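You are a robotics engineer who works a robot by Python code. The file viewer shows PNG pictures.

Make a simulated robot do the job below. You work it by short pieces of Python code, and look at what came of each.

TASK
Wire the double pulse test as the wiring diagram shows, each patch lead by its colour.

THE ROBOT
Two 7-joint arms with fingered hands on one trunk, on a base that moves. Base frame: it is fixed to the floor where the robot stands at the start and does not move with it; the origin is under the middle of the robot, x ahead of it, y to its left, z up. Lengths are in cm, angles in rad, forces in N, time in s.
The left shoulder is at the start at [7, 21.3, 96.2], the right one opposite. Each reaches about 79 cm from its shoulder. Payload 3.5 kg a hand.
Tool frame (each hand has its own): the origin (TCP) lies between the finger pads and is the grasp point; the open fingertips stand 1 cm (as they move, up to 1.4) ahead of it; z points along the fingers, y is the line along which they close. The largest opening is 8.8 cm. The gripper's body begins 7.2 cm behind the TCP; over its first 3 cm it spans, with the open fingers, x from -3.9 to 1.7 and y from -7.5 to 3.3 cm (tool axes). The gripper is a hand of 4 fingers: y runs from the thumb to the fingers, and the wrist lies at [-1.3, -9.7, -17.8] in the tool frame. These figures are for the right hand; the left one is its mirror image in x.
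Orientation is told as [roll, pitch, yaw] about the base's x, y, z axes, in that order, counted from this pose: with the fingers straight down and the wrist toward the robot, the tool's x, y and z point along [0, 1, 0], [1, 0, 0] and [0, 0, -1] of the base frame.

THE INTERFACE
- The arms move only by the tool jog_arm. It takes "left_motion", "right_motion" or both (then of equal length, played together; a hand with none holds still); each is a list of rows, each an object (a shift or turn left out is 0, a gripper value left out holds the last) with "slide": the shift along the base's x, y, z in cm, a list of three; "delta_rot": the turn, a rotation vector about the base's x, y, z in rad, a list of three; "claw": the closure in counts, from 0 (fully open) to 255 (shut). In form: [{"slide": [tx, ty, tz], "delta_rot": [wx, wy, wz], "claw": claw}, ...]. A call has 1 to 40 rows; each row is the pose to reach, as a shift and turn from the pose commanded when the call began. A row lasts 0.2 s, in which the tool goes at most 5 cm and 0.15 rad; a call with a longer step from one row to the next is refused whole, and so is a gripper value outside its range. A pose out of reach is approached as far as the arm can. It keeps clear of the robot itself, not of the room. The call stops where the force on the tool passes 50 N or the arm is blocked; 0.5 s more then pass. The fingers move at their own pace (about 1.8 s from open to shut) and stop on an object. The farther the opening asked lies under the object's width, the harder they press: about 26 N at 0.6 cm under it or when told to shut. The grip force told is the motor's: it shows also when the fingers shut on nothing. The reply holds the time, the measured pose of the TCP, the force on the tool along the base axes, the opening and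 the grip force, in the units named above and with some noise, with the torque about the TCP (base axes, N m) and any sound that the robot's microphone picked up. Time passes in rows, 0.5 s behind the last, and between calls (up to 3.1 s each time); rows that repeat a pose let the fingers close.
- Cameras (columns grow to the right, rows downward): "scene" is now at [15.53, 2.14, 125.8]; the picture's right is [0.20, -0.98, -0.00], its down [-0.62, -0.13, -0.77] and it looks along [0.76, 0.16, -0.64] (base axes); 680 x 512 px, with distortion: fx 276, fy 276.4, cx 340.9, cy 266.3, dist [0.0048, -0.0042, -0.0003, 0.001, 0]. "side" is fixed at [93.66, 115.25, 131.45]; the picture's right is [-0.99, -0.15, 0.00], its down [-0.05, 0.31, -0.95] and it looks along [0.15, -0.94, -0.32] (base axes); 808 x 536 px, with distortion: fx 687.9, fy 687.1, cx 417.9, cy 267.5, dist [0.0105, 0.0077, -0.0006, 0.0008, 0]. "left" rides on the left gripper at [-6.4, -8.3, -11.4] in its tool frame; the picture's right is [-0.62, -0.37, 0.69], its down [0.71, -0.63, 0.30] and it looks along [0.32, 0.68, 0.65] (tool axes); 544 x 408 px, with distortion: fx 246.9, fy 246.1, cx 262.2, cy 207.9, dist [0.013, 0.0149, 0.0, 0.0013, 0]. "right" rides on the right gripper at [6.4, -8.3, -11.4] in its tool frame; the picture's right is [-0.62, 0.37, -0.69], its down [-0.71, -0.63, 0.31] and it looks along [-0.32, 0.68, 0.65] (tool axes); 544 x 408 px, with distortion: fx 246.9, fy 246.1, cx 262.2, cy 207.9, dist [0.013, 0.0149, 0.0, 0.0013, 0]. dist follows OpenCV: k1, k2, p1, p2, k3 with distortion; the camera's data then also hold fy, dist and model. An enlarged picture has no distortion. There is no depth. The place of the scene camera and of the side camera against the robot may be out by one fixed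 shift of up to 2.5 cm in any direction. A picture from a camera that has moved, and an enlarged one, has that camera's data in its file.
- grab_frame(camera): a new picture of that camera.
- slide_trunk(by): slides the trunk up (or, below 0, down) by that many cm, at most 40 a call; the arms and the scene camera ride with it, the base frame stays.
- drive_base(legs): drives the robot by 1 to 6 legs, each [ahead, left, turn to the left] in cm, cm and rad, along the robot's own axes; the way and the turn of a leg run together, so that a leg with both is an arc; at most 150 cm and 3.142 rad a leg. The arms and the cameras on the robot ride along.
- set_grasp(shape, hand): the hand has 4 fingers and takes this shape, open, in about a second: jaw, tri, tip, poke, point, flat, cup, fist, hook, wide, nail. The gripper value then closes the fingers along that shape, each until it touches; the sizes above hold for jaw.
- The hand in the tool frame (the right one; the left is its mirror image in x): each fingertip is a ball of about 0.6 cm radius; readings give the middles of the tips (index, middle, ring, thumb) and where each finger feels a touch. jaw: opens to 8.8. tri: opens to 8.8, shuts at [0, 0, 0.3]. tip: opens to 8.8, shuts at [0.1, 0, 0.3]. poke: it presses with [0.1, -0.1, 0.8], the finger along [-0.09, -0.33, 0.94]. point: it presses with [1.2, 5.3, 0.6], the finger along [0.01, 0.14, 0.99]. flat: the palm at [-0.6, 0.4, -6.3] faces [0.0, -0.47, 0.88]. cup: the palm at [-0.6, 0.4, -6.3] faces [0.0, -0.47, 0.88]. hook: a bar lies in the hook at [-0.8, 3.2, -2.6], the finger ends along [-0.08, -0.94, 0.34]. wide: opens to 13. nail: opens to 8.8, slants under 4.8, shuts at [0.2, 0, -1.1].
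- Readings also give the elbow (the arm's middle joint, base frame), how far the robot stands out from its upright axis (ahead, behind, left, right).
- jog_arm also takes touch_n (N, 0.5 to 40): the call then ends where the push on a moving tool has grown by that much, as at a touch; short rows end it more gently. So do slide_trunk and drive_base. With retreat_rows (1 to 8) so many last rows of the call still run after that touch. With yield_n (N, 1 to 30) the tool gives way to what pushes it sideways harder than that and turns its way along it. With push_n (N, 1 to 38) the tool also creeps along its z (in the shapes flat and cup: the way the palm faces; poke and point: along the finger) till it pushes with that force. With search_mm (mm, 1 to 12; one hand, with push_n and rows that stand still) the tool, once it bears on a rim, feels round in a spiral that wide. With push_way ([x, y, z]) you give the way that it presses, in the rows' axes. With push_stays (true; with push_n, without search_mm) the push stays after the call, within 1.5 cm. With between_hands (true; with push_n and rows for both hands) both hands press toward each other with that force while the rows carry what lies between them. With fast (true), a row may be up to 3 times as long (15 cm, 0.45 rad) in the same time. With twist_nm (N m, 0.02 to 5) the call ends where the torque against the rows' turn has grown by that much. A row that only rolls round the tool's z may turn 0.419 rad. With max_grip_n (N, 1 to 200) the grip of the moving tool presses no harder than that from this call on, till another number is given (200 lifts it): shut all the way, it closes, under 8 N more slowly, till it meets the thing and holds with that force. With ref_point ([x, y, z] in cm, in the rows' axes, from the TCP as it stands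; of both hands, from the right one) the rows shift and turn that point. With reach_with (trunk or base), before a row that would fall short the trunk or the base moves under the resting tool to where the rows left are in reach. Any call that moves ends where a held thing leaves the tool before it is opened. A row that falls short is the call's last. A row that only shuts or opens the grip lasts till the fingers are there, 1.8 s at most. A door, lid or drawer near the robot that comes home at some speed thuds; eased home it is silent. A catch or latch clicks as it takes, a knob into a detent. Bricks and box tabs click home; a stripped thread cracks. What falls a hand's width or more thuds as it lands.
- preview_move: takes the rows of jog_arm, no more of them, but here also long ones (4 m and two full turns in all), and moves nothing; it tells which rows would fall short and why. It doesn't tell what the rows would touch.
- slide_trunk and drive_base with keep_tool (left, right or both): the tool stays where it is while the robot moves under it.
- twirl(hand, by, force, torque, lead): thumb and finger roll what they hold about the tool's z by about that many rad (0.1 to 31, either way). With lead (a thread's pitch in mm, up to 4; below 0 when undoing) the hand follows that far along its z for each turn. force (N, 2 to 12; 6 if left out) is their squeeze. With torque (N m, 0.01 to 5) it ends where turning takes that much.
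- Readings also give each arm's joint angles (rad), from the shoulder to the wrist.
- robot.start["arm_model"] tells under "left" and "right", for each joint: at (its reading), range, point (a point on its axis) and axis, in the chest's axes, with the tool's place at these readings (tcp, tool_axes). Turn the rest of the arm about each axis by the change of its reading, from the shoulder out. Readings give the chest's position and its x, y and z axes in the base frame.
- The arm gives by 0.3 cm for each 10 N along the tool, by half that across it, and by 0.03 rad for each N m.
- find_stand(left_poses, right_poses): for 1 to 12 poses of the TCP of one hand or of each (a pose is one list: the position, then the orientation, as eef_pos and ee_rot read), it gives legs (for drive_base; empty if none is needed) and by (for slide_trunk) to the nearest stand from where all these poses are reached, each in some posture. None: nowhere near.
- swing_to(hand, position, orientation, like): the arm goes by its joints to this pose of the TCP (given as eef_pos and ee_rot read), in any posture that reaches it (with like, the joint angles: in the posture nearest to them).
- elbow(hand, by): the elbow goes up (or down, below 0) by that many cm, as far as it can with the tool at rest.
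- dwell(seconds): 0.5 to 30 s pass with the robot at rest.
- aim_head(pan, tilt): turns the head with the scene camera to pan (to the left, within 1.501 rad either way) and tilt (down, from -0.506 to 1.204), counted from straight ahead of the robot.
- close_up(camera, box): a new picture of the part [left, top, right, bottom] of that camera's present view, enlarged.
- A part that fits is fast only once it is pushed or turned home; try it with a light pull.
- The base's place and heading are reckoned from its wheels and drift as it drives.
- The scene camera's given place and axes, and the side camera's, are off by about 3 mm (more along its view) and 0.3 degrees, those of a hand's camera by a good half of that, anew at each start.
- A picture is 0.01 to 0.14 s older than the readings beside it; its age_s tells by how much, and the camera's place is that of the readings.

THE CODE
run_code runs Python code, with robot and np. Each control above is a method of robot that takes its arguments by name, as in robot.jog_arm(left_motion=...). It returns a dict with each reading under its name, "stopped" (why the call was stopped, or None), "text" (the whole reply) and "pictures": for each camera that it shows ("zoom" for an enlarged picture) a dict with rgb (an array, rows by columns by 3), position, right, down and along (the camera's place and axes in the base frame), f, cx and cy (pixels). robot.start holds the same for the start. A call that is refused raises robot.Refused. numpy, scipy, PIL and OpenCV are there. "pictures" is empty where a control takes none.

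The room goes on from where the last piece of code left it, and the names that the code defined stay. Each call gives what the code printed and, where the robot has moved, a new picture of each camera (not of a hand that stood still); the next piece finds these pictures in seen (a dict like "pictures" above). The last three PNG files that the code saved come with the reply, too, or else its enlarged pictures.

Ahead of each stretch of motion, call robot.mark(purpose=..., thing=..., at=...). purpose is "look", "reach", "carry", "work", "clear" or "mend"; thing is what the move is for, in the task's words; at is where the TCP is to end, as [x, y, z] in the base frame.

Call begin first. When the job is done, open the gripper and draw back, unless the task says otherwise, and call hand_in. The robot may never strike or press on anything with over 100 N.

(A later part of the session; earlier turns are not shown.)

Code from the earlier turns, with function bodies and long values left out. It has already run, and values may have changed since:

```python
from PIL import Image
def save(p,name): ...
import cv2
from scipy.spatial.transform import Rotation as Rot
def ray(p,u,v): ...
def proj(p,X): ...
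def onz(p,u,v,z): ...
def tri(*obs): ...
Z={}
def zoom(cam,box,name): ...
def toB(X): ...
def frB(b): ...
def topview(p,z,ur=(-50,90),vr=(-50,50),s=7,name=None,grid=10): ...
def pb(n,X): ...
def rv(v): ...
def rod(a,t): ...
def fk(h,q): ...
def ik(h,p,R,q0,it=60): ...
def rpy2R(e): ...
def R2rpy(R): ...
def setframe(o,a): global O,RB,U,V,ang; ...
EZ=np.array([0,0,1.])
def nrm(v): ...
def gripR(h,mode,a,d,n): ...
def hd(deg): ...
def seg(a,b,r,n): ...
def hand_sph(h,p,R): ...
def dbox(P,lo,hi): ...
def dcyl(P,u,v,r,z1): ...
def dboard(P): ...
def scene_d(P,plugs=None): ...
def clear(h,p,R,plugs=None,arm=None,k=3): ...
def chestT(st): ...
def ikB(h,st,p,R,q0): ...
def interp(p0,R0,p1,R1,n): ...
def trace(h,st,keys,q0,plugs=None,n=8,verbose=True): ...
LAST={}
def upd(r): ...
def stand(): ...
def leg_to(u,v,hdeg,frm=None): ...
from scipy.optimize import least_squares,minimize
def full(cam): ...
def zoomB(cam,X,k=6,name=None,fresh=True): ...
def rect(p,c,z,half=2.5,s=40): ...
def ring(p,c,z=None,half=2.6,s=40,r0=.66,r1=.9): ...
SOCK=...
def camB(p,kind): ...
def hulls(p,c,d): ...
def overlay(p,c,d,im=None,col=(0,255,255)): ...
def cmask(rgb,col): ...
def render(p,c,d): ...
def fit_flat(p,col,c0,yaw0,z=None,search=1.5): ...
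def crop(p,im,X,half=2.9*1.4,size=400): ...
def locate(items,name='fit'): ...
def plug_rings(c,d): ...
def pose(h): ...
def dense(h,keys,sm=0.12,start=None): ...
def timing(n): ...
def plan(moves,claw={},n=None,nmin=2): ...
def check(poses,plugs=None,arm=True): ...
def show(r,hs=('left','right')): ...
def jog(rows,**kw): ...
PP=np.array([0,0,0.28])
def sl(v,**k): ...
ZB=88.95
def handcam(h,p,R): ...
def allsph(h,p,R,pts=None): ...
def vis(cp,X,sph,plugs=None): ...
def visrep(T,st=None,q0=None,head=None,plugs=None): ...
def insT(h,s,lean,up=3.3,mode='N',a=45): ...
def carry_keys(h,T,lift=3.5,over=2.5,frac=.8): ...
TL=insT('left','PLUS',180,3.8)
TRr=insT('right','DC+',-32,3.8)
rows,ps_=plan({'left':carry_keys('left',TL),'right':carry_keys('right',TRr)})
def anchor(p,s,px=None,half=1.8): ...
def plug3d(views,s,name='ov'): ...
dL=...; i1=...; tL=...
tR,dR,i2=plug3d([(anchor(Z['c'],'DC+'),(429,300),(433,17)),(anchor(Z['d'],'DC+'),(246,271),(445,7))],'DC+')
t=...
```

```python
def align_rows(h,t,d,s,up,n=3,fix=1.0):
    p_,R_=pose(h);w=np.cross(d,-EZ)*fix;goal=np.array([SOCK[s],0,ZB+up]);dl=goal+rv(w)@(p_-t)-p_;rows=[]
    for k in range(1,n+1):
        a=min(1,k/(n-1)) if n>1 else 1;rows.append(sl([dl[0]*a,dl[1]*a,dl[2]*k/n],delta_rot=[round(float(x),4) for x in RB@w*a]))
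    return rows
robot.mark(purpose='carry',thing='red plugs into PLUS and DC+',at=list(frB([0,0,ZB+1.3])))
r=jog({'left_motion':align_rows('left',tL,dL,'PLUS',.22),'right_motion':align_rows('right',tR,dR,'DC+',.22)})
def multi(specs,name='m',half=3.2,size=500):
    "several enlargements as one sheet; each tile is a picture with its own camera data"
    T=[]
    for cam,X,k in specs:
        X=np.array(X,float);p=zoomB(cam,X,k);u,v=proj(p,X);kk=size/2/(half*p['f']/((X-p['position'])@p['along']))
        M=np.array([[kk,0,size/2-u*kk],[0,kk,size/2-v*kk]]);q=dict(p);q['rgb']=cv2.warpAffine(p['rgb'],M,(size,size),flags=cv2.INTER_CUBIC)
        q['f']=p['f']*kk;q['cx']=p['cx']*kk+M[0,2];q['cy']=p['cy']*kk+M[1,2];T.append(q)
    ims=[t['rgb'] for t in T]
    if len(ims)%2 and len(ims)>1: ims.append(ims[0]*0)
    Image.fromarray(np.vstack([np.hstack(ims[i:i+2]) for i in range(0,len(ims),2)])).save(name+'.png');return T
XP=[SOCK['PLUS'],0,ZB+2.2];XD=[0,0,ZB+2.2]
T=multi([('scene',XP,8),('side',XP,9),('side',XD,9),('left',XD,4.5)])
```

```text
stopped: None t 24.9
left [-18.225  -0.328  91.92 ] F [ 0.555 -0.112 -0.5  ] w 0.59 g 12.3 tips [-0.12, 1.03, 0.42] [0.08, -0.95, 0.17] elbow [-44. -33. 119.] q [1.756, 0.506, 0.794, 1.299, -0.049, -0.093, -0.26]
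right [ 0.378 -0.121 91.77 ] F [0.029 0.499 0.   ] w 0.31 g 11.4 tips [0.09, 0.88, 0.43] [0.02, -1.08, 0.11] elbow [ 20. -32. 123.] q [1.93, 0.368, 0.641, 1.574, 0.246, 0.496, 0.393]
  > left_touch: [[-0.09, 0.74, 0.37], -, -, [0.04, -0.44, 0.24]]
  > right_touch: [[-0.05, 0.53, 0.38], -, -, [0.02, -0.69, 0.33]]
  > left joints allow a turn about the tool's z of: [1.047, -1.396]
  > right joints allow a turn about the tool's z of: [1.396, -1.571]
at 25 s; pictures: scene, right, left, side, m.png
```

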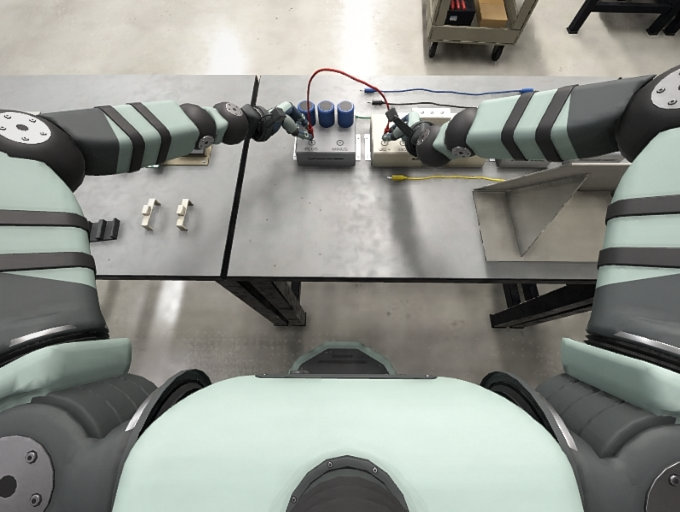

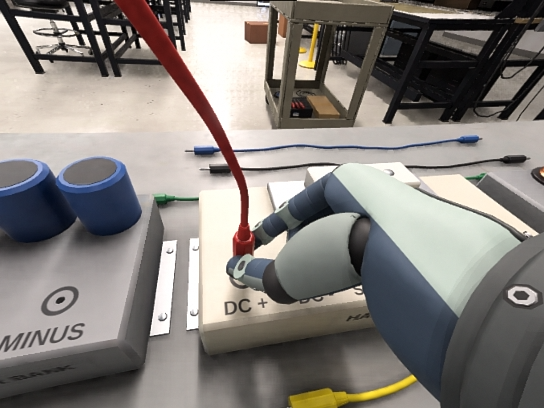

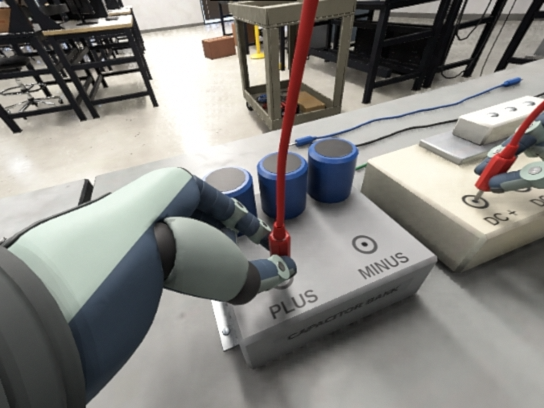

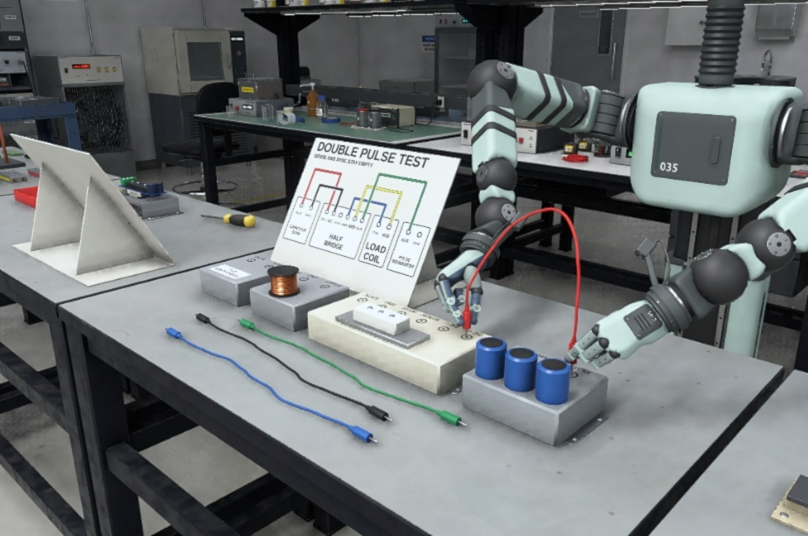

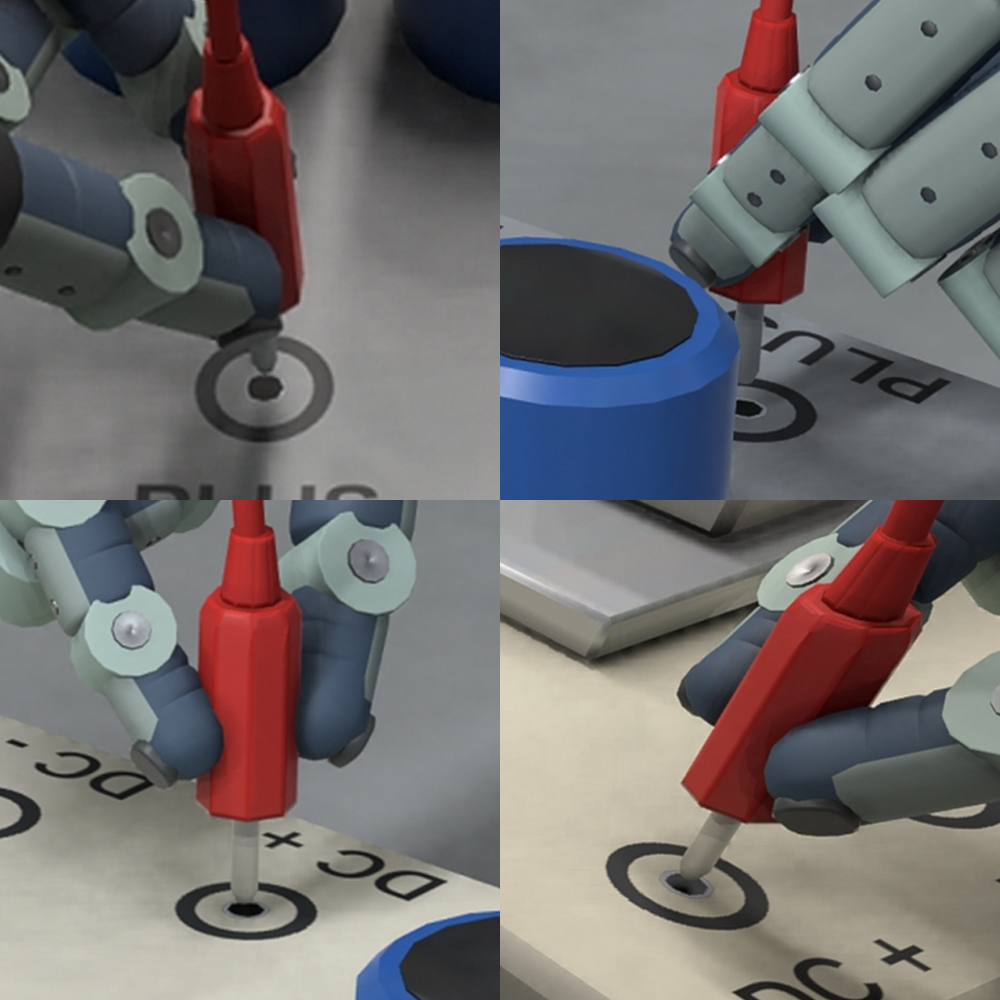

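```python
tL,dL,i1=plug3d([(anchor(T[0],'PLUS',(265,388)),(264,371),(226,48)),(anchor(T[1],'PLUS',(245,408)),(247,383),(277,20))],'PLUS')
tR,dR,i2=plug3d([(anchor(T[2],'DC+',(246,410)),(244,402),(252,37)),(anchor(T[3],'DC+',(188,384)),(190,376),(406,42))],'DC+')
e=np.array([0,0,ZB])-tR
robot.mark(purpose='work',thing='red plug into DC+',at=list(frB([0.3,-0.1,ZB+1.3])))
r=jog({'right_motion':[sl([e[0],e[1],-z]) for z in (.15,.5,.9,1.3,1.6,1.85,2.05)]},touch_n=14)
T=multi([('side',XD,9),('left',XD,4.5)])
```

```text
hole scene [-0.021 -0.081  0.   ]
   hole side [-0.116  0.024  0.   ]
PLUS tip - hole [ 0.02  -0.046  0.296] dir [-0.004  0.005 -1.   ] res 0.016
   hole side [-0.048  0.065  0.   ]
   hole left [ 0.148 -0.162  0.   ]
DC+ tip - hole [0.006 0.034 0.067] dir [-0.006  0.004 -1.   ] res 0.006
stopped: None t 27.2
right [ 0.358 -0.074 90.57 ] F [ 1.772 -1.945 12.4  ] w 0.18 g 26.2 tips [0.09, 0.88, 0.43] [0.3, -1.03, 0.23] elbow [ 20. -32. 123.] q [1.89, 0.36, 0.627, 1.546, 0.202, 0.515, 0.379]
  > left_touch: [[-0.08, 0.64, 0.47], -, -, [0.04, -0.53, 0.29]]
  > right_touch: [[0.09, 0.45, 0.38], -, -, [0.16, -0.62, 0.17]]
  > right joints allow a turn about the tool's z of: [1.396, -1.571]
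at 27 s; pictures: scene, right, side, m.png
```

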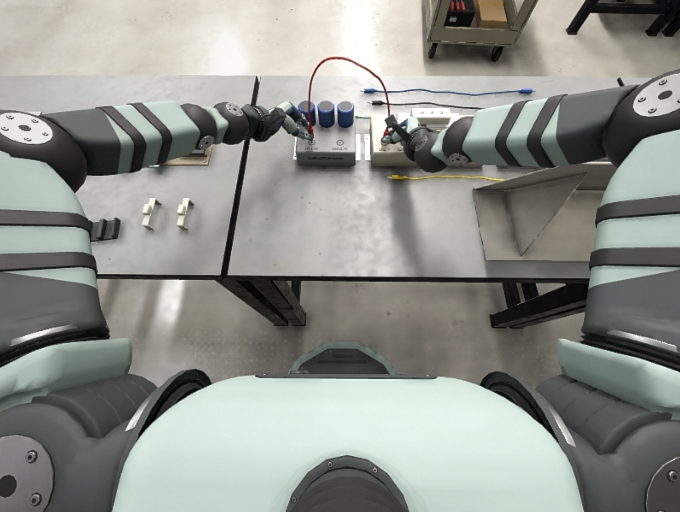

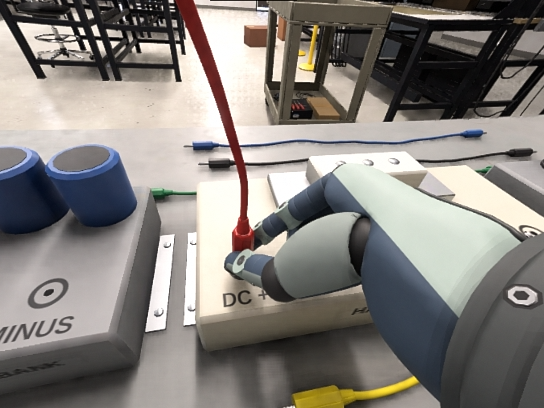

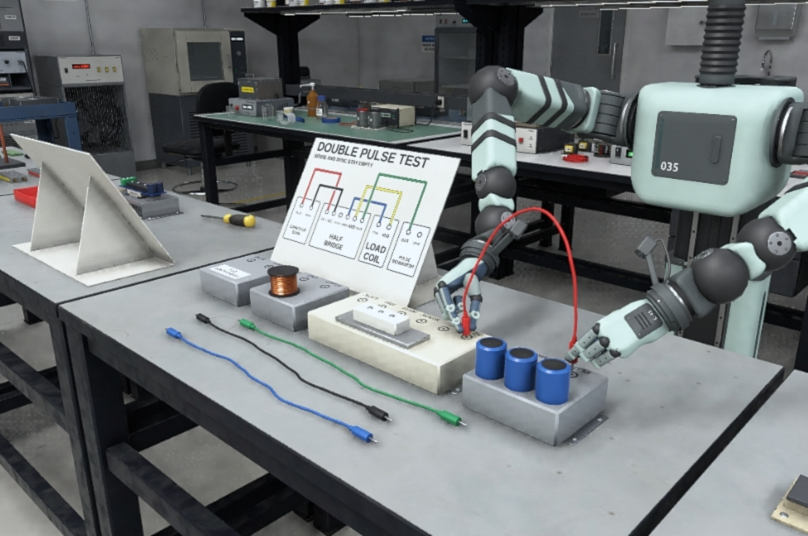

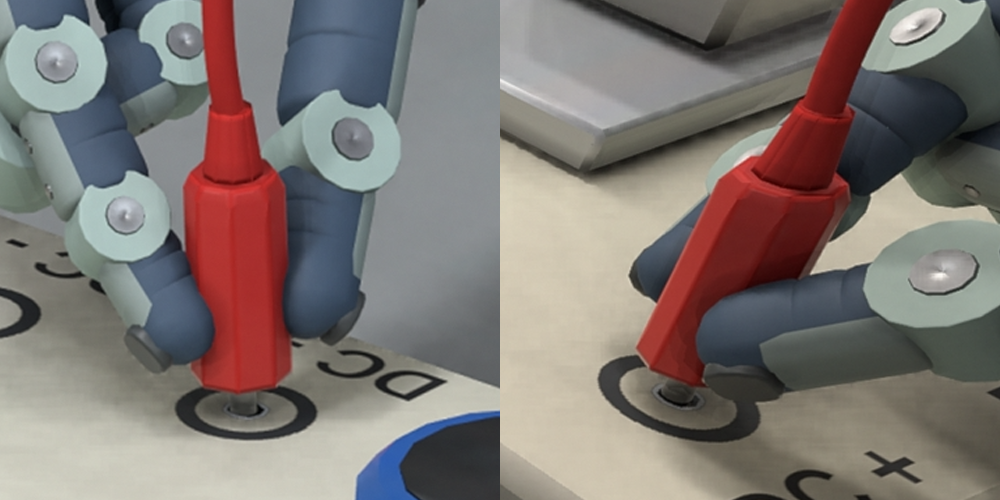

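```python
print(Rot.from_matrix(pose('right')[1]@TRr[1].T).as_rotvec())
r=jog({'right_motion':[sl([.05,-.05,0]) for _ in range(7)]},push_n=20,push_way=[0,0,-1])
print(Rot.from_matrix(pose('right')[1]@TRr[1].T).as_rotvec())
T=multi([('side',XD,9),('left',XD,4.5)])
```

```text
[ 0.013 -0.009 -0.004]
stopped: None t 28.8
right [ 0.48  -0.257 90.33 ] F [ 2.656 -3.638 18.8  ] w 0.15 g 26.4 tips [0.15, 0.62, 0.43] [0.38, -1.05, 0.16] elbow [ 20. -32. 123.] q [1.88, 0.358, 0.623, 1.538, 0.185, 0.522, 0.374]
  > left_mean force: [-0.03, -0.08, -0.07]
  > left_touch: [[-0.12, 0.71, 0.41], -, -, [-0.09, -0.52, 0.18]]
  > right_mean force: [-0.03, -3.64, 17.89]
  > right_touch: [[0.08, 0.49, 0.4], -, -, [0.34, -0.74, 0.12]]
  > right joints allow a turn about the tool's z of: [1.396, -1.571]
[ 0.021 -0.006 -0.004]
at 29 s; pictures: scene, side, m.png
```

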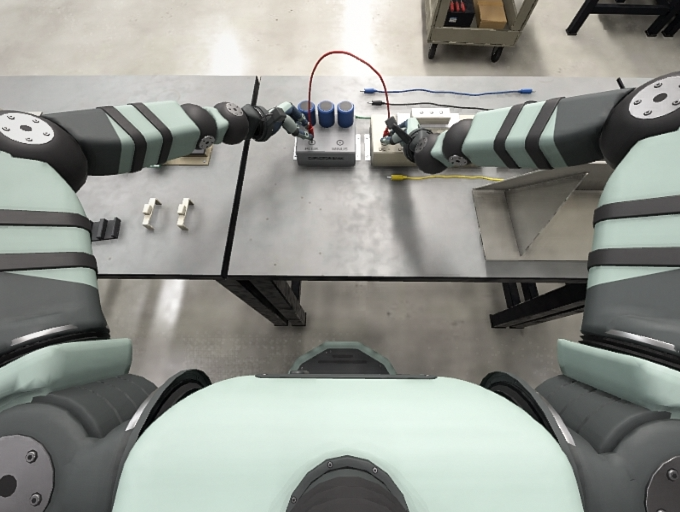

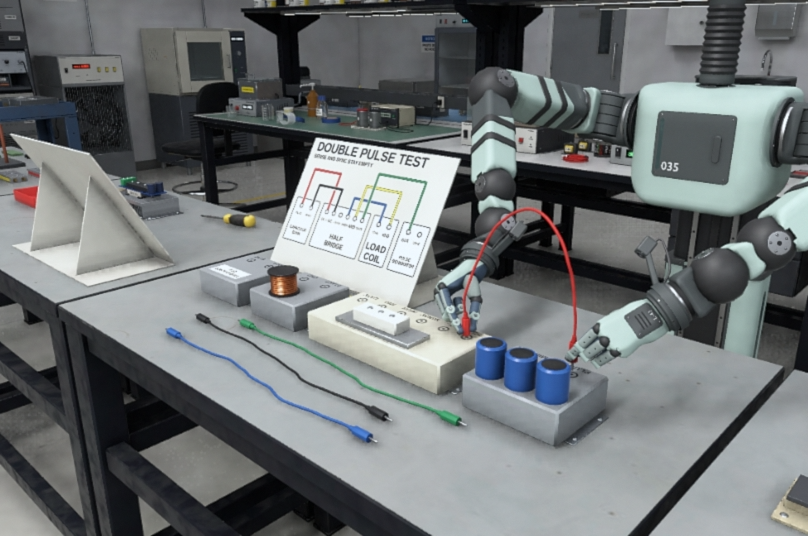

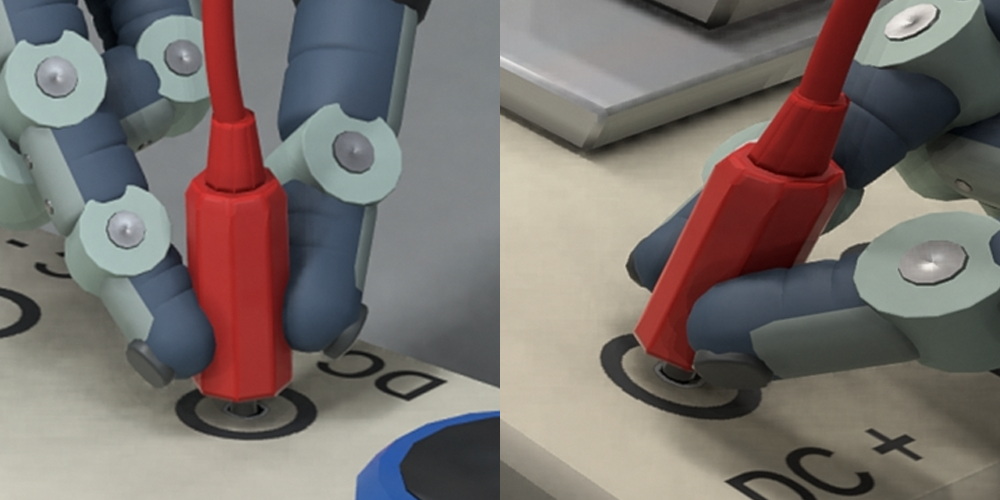

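```python
def fit3d(views,col,c0,d0,occl=True):
    "silhouette fit of body and neck; hidden parts cost little"
    Ms=[]
    for p in views:
        m=cmask(p['rgb'],col);Ms.append(m)
    def cost(x):
        c=x[:3];d=nrm([x[3]*.3,x[4]*.3,-1]);s=0
        for p,m in zip(views,Ms):
            R_=render(p,c,d);s+=(R_*(.45*(1-m)-m)).sum()
        return s
    x0=np.r_[c0,d0[0]/.3,d0[1]/.3]
    for st_ in(.15,.04): x0=minimize(cost,x0,method='Nelder-Mead',options=dict(initial_simplex=np.vstack([x0,x0+st_*np.eye(5)]),xatol=.003,fatol=1)).x
    return x0[:3],nrm([x0[3]*.3,x0[4]*.3,-1])
vs=[anchor(T[0],'DC+',(246,411)),anchor(T[1],'DC+',(178,374))]
c,d=fit3d(vs,'red',[0,0,ZB+1.75],[0,0,-1]);print('front face',c+1.4*d-[0,0,ZB],'tip',c+2.8*d-[0,0,ZB],d)
Image.fromarray(np.hstack([overlay(p,c,d) for p in vs])).save('ov.png')
print(LAST['right_wrist_torque'])
```

```text
hole side [-0.067  0.089  0.   ]
   hole left [0.203 0.038 0.   ]
front face [-0.027  0.103  0.509] tip [-0.081  0.025 -0.888] [-0.039 -0.055 -0.998]
[0.06, -0.04, 0.03]
at 29 s; pictures: ov.png
```

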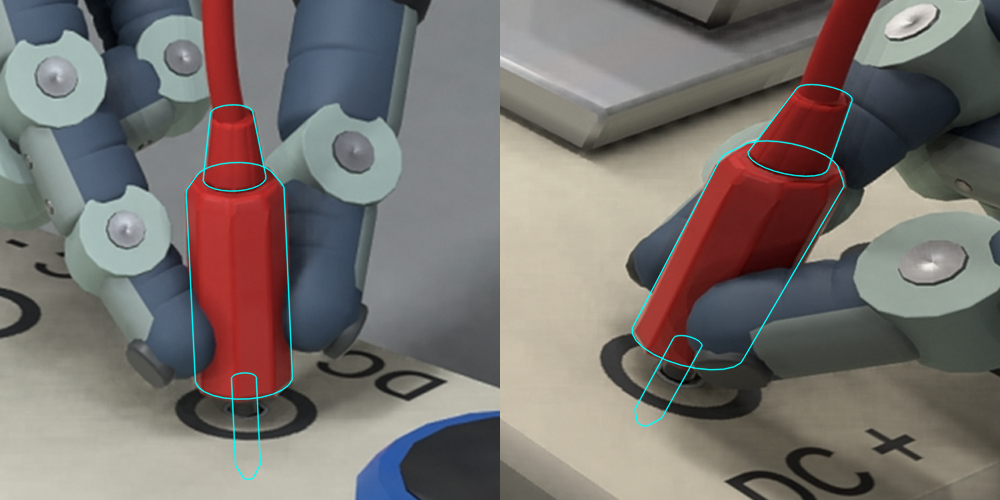

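```python
r=jog({'right_motion':[sl(np.array([.10,-.2,0])*min(1,(k+1)/2)) for k in range(7)]},push_n=20,push_way=[0,0,-1])
print(Rot.from_matrix(pose('right')[1]@TRr[1].T).as_rotvec(),LAST['right_wrist_torque'])
T=multi([('side',XD,9),('left',XD,4.5)])
```

```text
stopped: None t 30.4
right [ 0.511 -0.213 89.95 ] F [ 0.748 -0.584 18.   ] w 0.15 g 25.9 tips [0.15, 0.62, 0.43] [0.38, -1.05, 0.16] elbow [ 21. -32. 122.] q [1.871, 0.36, 0.616, 1.539, 0.173, 0.532, 0.368]
  > left_mean force: [0.2, -0.17, -0.05]
  > left_touch: [[-0.11, 0.76, 0.37], -, -, [-0.07, -0.55, 0.21]]
  > right_mean force: [0.47, -0.75, 16.18]
  > right_touch: [[0.16, 0.56, 0.35], -, -, [0.43, -0.71, 0.21]]
  > right joints allow a turn about the tool's z of: [1.396, -1.571]
  > heard: snap
[ 0.021 -0.006 -0.004] [0.11, -0.1, 0.01]
at 30 s; pictures: scene, right, side, m.png
```

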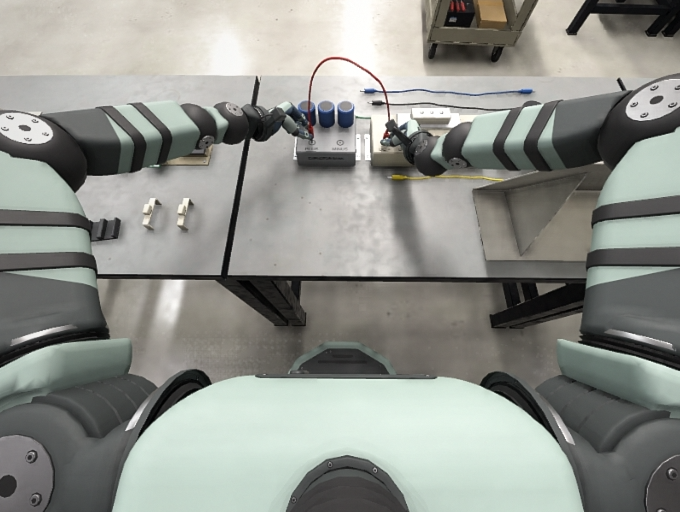

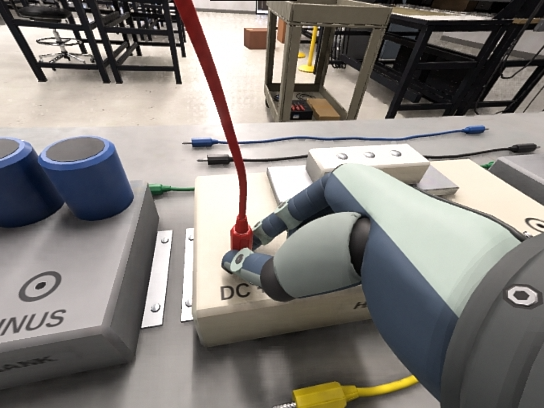

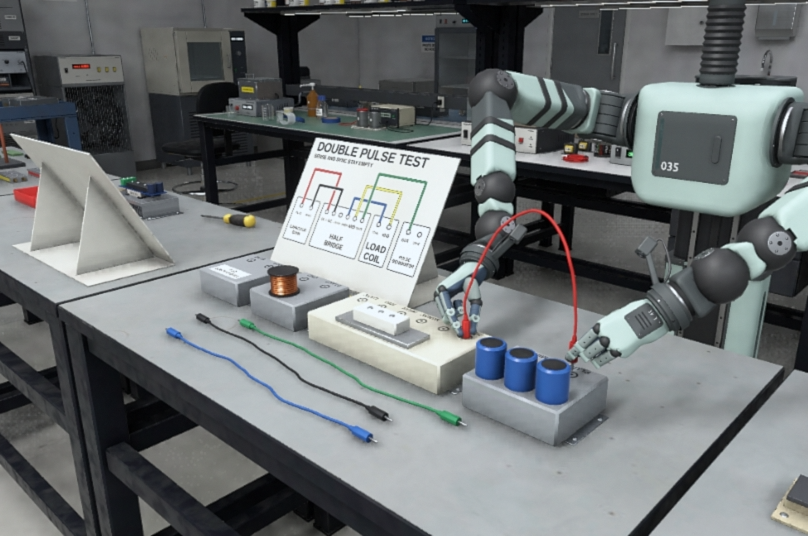

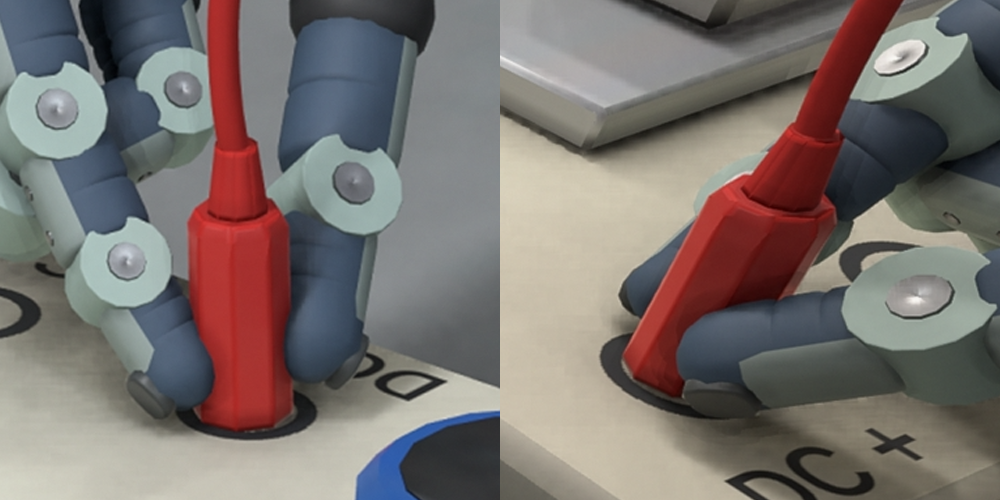

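```python
def lean_dirs(h):
    R_=pose(h)[1];return nrm(-R_[:,2]*[1,1,0]),nrm(-R_[:,1]*[1,1,0])
def meanF(r,h): return RB.T@np.array(r.get(h+'_mean force',r[h+'_wrist_force']))
def insert(h,t,s,comp=(.2,.12),F=20,enter=.85):
    e=np.array([SOCK[s],0,ZB])-t;dz=-e[2]+enter
    r=jog({h+'_motion':[sl([e[0],e[1],-z]) for z in (min(.1,-e[2]*.5),dz*.4,dz*.75,dz)]},touch_n=6)
    if r['stopped'] and 'row 4' not in r['stopped']: return r
    l,th=lean_dirs(h);c=l*comp[0]+th*comp[1]
    return jog({h+'_motion':[sl(c*min(1,(k+1)/4)) for k in range(10)]},push_n=F,push_way=[0,0,-1])
robot.mark(purpose='work',thing='red plug into PLUS',at=list(frB([SOCK['PLUS']-.2,-0.2,ZB+1.2])))
r=insert('left',tL,'PLUS')
T=multi([('scene',XP,8),('side',XP,9)])
```

```text
stopped: None t 31.7
left [-18.413  -0.261  91.13 ] F [0.029 0.499 3.6  ] w 0.54 g 24.5 tips [-0.12, 1.03, 0.42] [-0.02, -0.78, 0.24] elbow [-43. -33. 118.] q [1.724, 0.494, 0.792, 1.262, -0.07, -0.099, -0.265]
  > left_touch: [[-0.06, 0.65, 0.51], -, -, [-0.13, -0.38, 0.2]]
  > right_touch: [[0.02, 0.43, 0.43], -, -, [0.45, -0.67, 0.18]]
  > left joints allow a turn about the tool's z of: [0.873, -1.396]
stopped: None t 34.0
left [-18.444  -0.269  89.88 ] F [ 0.111 -0.167 18.9  ] w 0.45 g 26.1 tips [-0.12, 1.03, 0.42] [-0.3, -0.79, 0.19] elbow [-43. -33. 117.] q [1.676, 0.485, 0.791, 1.222, -0.119, -0.099, -0.279]
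  > left_mean force: [0.6, 0.15, 15.82]
  > left_touch: [[-0.02, 0.69, 0.48], -, -, [-0.31, -0.48, 0.17]]
  > right_mean force: [1.3, 1.09, 17.76]
  > right_touch: [[0.07, 0.46, 0.42], -, -, [0.43, -0.61, 0.24]]
  > left joints allow a turn about the tool's z of: [0.873, -1.396]
  > heard: snap
at 34 s; pictures: scene, left, side, m.png
```

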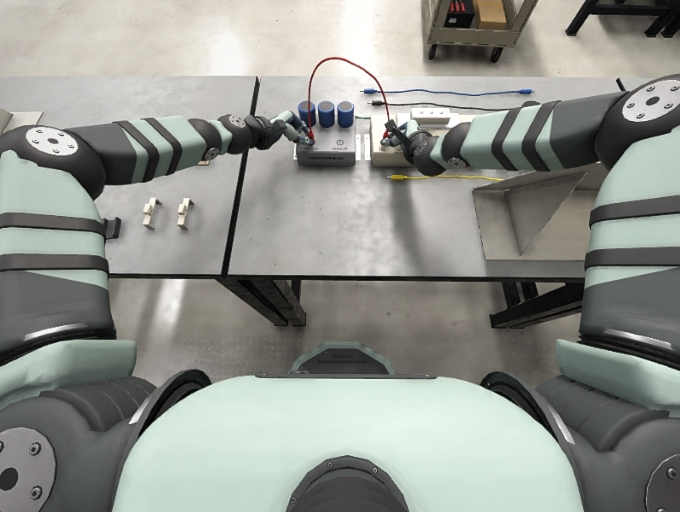

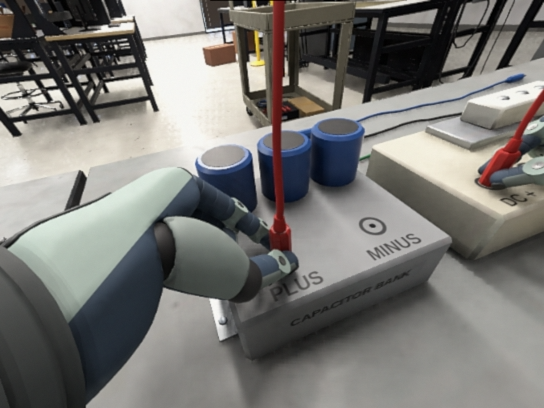

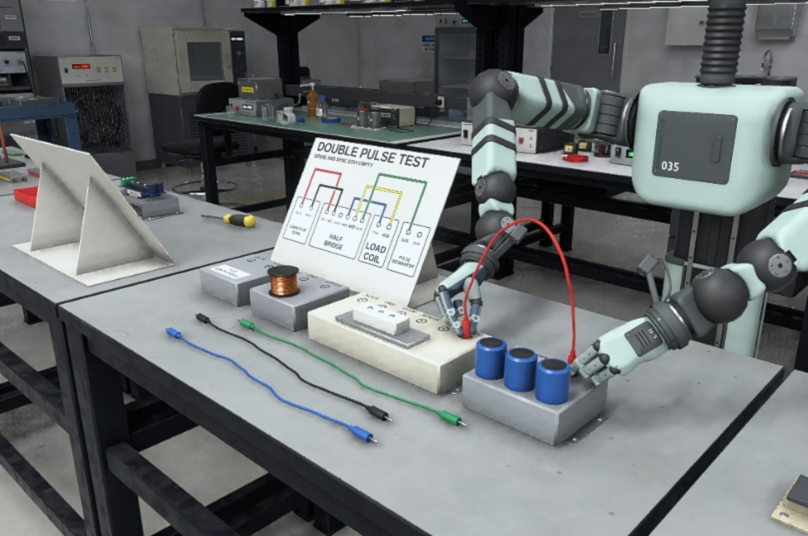

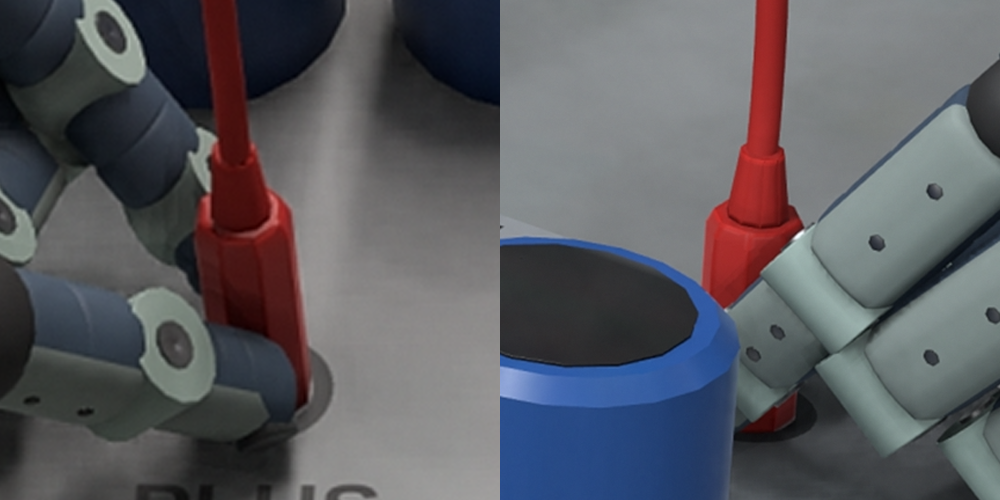

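```python
def drawsph(p,h,im=None):
    im=p['rgb'].copy() if im is None else im;c,r_=hand_sph(h,*pose(h))
    for X,rr in zip(c,r_):
        dz=(X-p['position'])@p['along']
        if dz>3: u,v=proj(p,X);cv2.circle(im,(int(u),int(v)),int(rr*p['f']/dz),(255,255,0),1,cv2.LINE_AA)
    return im
a=zoomB('side',[-26,-5,97],4.2);b=zoomB('scene',[-25,-4,96],5.5);c=zoomB('scene',[3,-6,96],5.5)
Image.fromarray(drawsph(a,'left')).save('a.png');Image.fromarray(drawsph(b,'left')).save('b.png');Image.fromarray(drawsph(c,'right')).save('c.png')
print(LAST['left_fingertips'])
```

```text
[[-0.12, 1.03, 0.42], [0.72, -0.11, -4.85], [2.07, -0.45, -5.54], [-0.3, -0.79, 0.19]]
at 34 s; pictures: a.png, b.png, c.png
```

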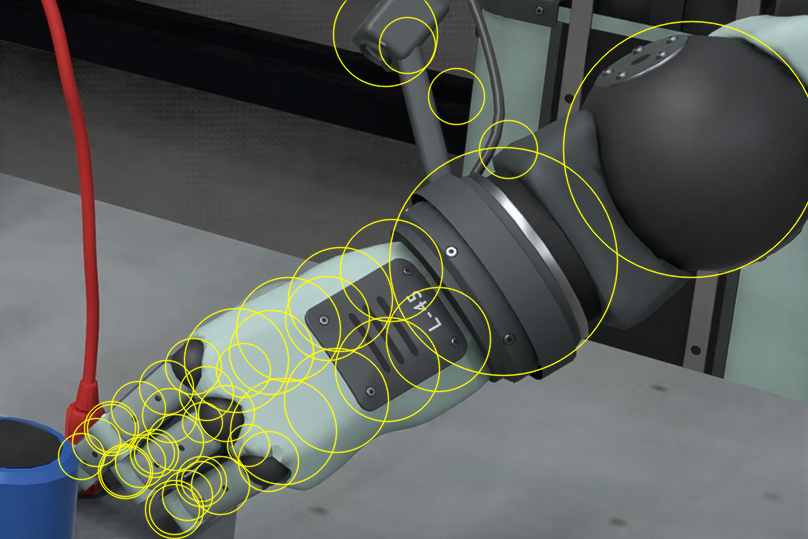

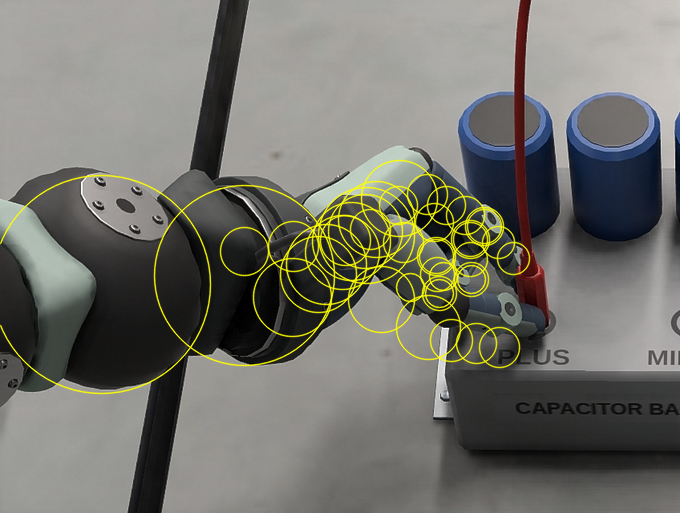

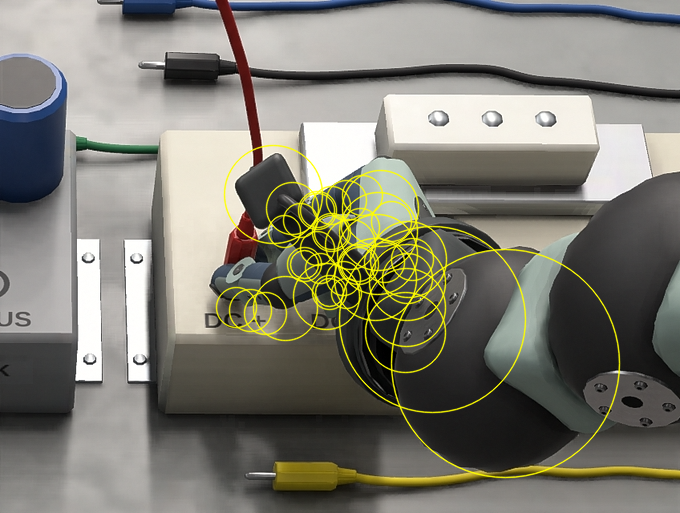

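```python
HS={'idx':seg((.2,1.9,-1.0),(.4,2.4,-2.8),.72,3)+seg((.4,2.4,-2.8),(.7,2.1,-6),.85,4),
 'mid':seg((-.9,2.7,-2.6),(-.85,.6,-2.6),.78,3)+seg((-.85,.6,-2.6),(-.8,-.3,-4.2),.65,2)+seg((-.9,2.7,-2.6),(-1,2.4,-6.3),.85,3),
 'ring':seg((-2.6,2.4,-3.1),(-2.3,.3,-3.3),.78,3)+seg((-2.3,.3,-3.3),(-2.1,-.56,-5),.65,2)+seg((-2.6,2.4,-3.1),(-2.9,2.0,-6.5),.9,3),
 'palm':seg((.2,1.4,-7.2),(.2,-4.2,-10),1.55,4)+seg((-2.4,1.4,-7.2),(-2.4,-4.2,-10),1.55,4),
 'thumb':seg((0,-3.7,-7.3),(0,-3.4,-5),1.3,2)+seg((0,-3.0,-3.6),(0,-2.1,-1.3),.85,3),
 'flange':[[-1.3,-5.8,-12.6,3.6]],'wrist':[[-1.3,-9.7,-17.8,3.9]],'cam':[[6.7,-9,-12.1,1.6]]+seg((5.5,-8.4,-12),(2,-6.5,-12.5),.8,3)}
HN=[k for k in HS for _ in HS[k]];HA=np.array([s for k in HS for s in HS[k]])
def leantab(s,plugs,h,mode,a=45,up=1.2):
    out=[]
    for l in range(0,360,15):
        p_,R_=insT(h,s,l,up,mode,a);c=[x for x in clear(h,p_,R_,plugs,k=30) if x[2] not in('hb','capbox','coilbox','pg')][0];out.append(c[0])
    return out
print(' '*22+' '.join('%4d'%l for l in range(0,360,15)))
R_=['PLUS','DC+']
for s,pl_ in [('MINUS',R_+['DC-']),('DC-',R_+['MINUS','MID']),('HIGH',R_+['DC-','MID','END']),('START',R_+['MID','END']),('GATE',R_+['MID','END','HIGH','START']),('OUT',['END']),('MID',R_),('END',['MID'])]:
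    for h,m in[('right','N'),('left','N'),('left','P'),('right','P')]:
        print('%-6s %-6s %s       '%(s,h,m)+' '.join('%4.1f'%min(x,9) for x in leantab(s,pl_,h,m)))
    print()
```

```text
0   15   30   45   60   75   90  105  120  135  150  165  180  195  210  225  240  255  270  285  300  315  330  345
MINUS  right  N        1.6  0.3 -0.7 -1.1 -1.8 -1.5 -1.4 -1.5 -1.3 -0.7 -0.3 -1.4 -1.1 -0.2 -0.8 -0.3  1.0  2.1  3.4  4.0  4.0  3.5  2.8  1.9
MINUS  left   N        1.0 -0.2 -0.9 -0.9 -0.6 -1.3 -1.5 -1.7 -1.3 -1.5 -0.8 -0.2 -1.1 -1.4 -0.1  1.1  2.0  2.7  3.5  4.2  2.7  0.3 -0.7  0.3
MINUS  left   P        1.4  1.1 -0.7 -0.4 -0.3  0.0 -0.1 -0.5 -0.9 -0.7 -0.3 -0.4 -0.6 -0.4 -0.8 -0.3  1.0  2.1  3.4  4.0  3.5  2.9  2.4  1.9
MINUS  right  P        1.0 -0.2 -0.9 -0.9 -0.1 -0.5 -0.2 -0.4 -0.1 -0.3 -0.8 -0.4 -0.6 -0.4  0.4  1.5  2.3  2.6  3.1  3.7  2.8  1.3 -0.7  1.8

DC-    right  N        1.3  0.5 -0.4 -1.0  0.2  0.0  0.5  0.7 -0.1 -0.7 -1.3 -1.1 -0.9 -0.3 -0.5 -1.1 -0.4  0.6  1.3  1.8  2.4  3.0  2.7  2.2
DC-    left   N        1.4  0.9  0.9  0.6  0.0 -0.5 -0.8  0.2 -0.4 -1.1 -0.5 -0.3 -0.9 -1.1 -1.3 -0.7 -0.1  0.7  1.4  1.9  2.4  1.1 -0.1  1.1
DC-    left   P        2.0  1.4  0.2  1.1  1.8  1.5  0.9  0.3  0.1 -0.5 -1.0 -0.9 -0.9 -0.9 -0.7 -1.1 -0.4  0.6  1.3  1.8  2.4  3.0  2.7  2.3
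DC-    right  P        1.3  0.9  0.9  1.6  2.0  1.5  1.0  0.6 -0.9 -1.1 -0.7  0.0 -0.2 -0.9 -1.0 -0.5  0.1  0.3  0.9  1.5  2.1  1.8  0.2  2.2

HIGH   right  N       -0.9 -0.3 -0.5 -1.1 -1.0 -1.0 -1.0 -0.5 -0.0  0.6  0.7  0.3 -0.2 -1.2 -0.8  0.8  2.4  1.9  1.4  0.7 -0.1 -0.7 -1.3 -1.1
HIGH   left   N       -0.9 -1.1 -1.3 -0.7 -0.1 -0.2 -1.0 -1.0 -1.0 -1.0 -0.8 -1.2 -0.2  0.3  1.3  2.9  2.4  0.5  1.3  0.6 -0.4 -1.1 -0.5 -0.3
HIGH   left   P       -0.2  0.0 -0.5 -1.1 -0.4  0.6  1.0  0.8  0.7  0.7  0.7  0.9  1.4  0.7  0.2  1.3  2.1  1.5  0.9  0.3  0.1 -0.5 -1.0 -0.9
HIGH   right  P       -0.2 -0.9 -1.0 -0.5  0.1  0.3  0.9  0.8  0.6  0.6  0.2  0.7  1.4  1.8  2.3  3.0  2.4  1.4  0.3  0.6 -0.4 -1.1 -0.5  0.0

START  right  N       -0.7 -0.4 -1.0 -1.7 -1.1 -0.8 -0.2 -0.5 -0.4  0.4  1.5  2.6  3.2  1.6  0.4  1.6  3.7  3.2  1.6 -0.2 -1.0 -0.9 -0.7 -1.1
START  left   N       -0.7 -1.1 -0.7 -0.2 -0.9 -1.1 -1.7 -0.6  0.4  1.1  0.4  1.6  3.2  2.3  0.3 -0.9 -1.0 -0.2  1.6  1.6  0.4 -0.5 -0.9 -0.4
START  left   P       -1.0 -0.6 -0.9 -0.5  0.3  0.8 -0.2 -0.5 -0.4  0.4  1.5  2.6  2.5  1.1 -0.1  1.5  3.4  2.8  0.3 -1.3 -1.8 -1.8 -0.6 -1.4
START  right  P       -1.0 -1.4 -0.5  0.0  0.7  0.2 -0.2 -0.0  0.8  1.3 -0.1  2.2  2.7  1.5 -0.6 -1.8 -1.8 -1.3  0.3  1.6  0.4 -0.5 -0.9 -0.6

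GATE   right  N        0.6 -0.4 -0.9  0.5  1.7  1.5  0.5  0.5 -0.1 -0.7 -1.3 -1.1 -0.9 -1.2 -0.8 -1.1 -0.4  0.6  1.3  1.8 -1.0 -0.9  0.3  1.0
GATE   left   N        0.6  1.0  2.0  2.9  2.4  1.8  1.3  0.6 -0.4 -1.1 -0.8 -1.2 -0.9 -1.1 -1.3 -0.7 -1.0 -0.2  1.4  1.9  2.4  0.5 -0.9 -0.4
GATE   left   P        2.2  1.4 -0.9  0.9 -0.5  0.4  0.9  0.3  0.1 -0.5 -1.0 -0.9 -0.2  0.0 -0.5 -1.1 -0.4  0.6  1.3  1.8 -1.6 -1.8 -0.6  1.5
GATE   right  P       -0.5  2.2  3.1  2.9  2.4  1.8  1.3  0.6 -0.4 -1.1 -0.5  0.0 -0.2 -0.9 -1.0 -0.5 -1.8 -1.3  0.3  1.5  2.1  1.3 -0.9 -0.5

OUT    right  N        5.1  5.8  5.8  5.8  5.8  5.8  5.8  5.8  5.7  4.4  2.8  1.9  1.6  0.4 -0.7  0.3  2.7  4.2  1.6 -0.2 -1.0 -0.9  0.3  2.3
OUT    left   N        5.8  5.8  5.8  5.8  5.8  5.8  4.8  2.8  2.0  0.3 -0.7  0.4  1.6  1.9  0.3 -0.9 -1.0 -0.2  1.6  4.2  5.8  5.8  5.8  5.8
OUT    left   P        4.3  6.2  6.2  6.2  6.2  6.2  6.2  6.2  6.1  5.0  4.0  2.6 -0.5 -0.5  1.3  1.4  2.8  2.8  0.3 -1.3 -1.8 -1.8 -0.6  1.5
OUT    right  P        6.2  6.2  6.2  6.2  6.2  6.2  4.6  0.7 -0.5  0.5  1.3  2.2  3.2  1.5 -0.6 -1.8 -1.8 -1.3  0.3  2.8  5.8  6.2  6.2  6.2

MID    right  N        2.0  1.4  0.7  0.2  0.2  0.1 -1.0 -0.5 -0.0  0.6  0.8  0.9  1.4  2.2  2.6  3.1  3.7  4.3  4.6  4.2  2.0 -0.8  0.3  2.3
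MID    left   N        1.9  1.7  1.7  1.6  1.0  0.7  0.5 -0.0  0.2 -1.0 -0.4  0.5  1.3  2.2  2.7  3.1 -0.4 -0.2  1.6  4.2  3.8  3.2  2.7  2.2
MID    left   P        2.0  1.8  1.7  0.5 -0.2  1.0  1.0  1.5  2.0  1.4  0.8  0.9  1.4  2.2  0.7  2.1  3.7  4.3  4.8  4.3  3.0 -1.2 -0.6  1.5
MID    right  P        1.1  1.7  1.7  1.6  1.0  0.8  1.2  1.7  1.7  1.0  0.7  1.4  1.9  2.2  2.7  3.2  0.9 -1.3  0.3  2.8  3.8  3.2  2.2 -0.4

END    right  N        3.1  2.6  1.9  1.1  0.3 -0.7 -1.7 -1.1 -0.9 -0.2 -0.5 -0.5  0.1  1.3  2.4  3.0  3.6  4.2  1.6 -0.2 -1.0 -0.9  0.3  2.3
END    left   N        3.1  2.5  1.4  0.3 -0.4 -0.5 -0.2 -0.9 -1.1 -1.7 -1.0  0.2  1.0  1.7  0.3 -0.9 -1.0 -0.2  1.6  4.2  5.4  4.9  4.3  3.7
END    left   P        2.7  2.1  1.6  1.3  0.7 -0.1 -0.3  0.2  0.7 -0.1 -0.5 -0.5  0.1  1.3  2.4  3.0  3.6  2.8  0.3 -1.3 -1.8 -1.8 -0.6  1.5
END    right  P        3.1  2.5  1.4  0.3 -0.4 -0.5 -0.2  0.8  0.2 -0.2 -0.2  0.5  1.2  1.5 -0.6 -1.8 -1.8 -1.3  0.3  2.8  5.4  4.9  4.3  3.7
at 34 s; pictures: none, as the robot has not moved
```

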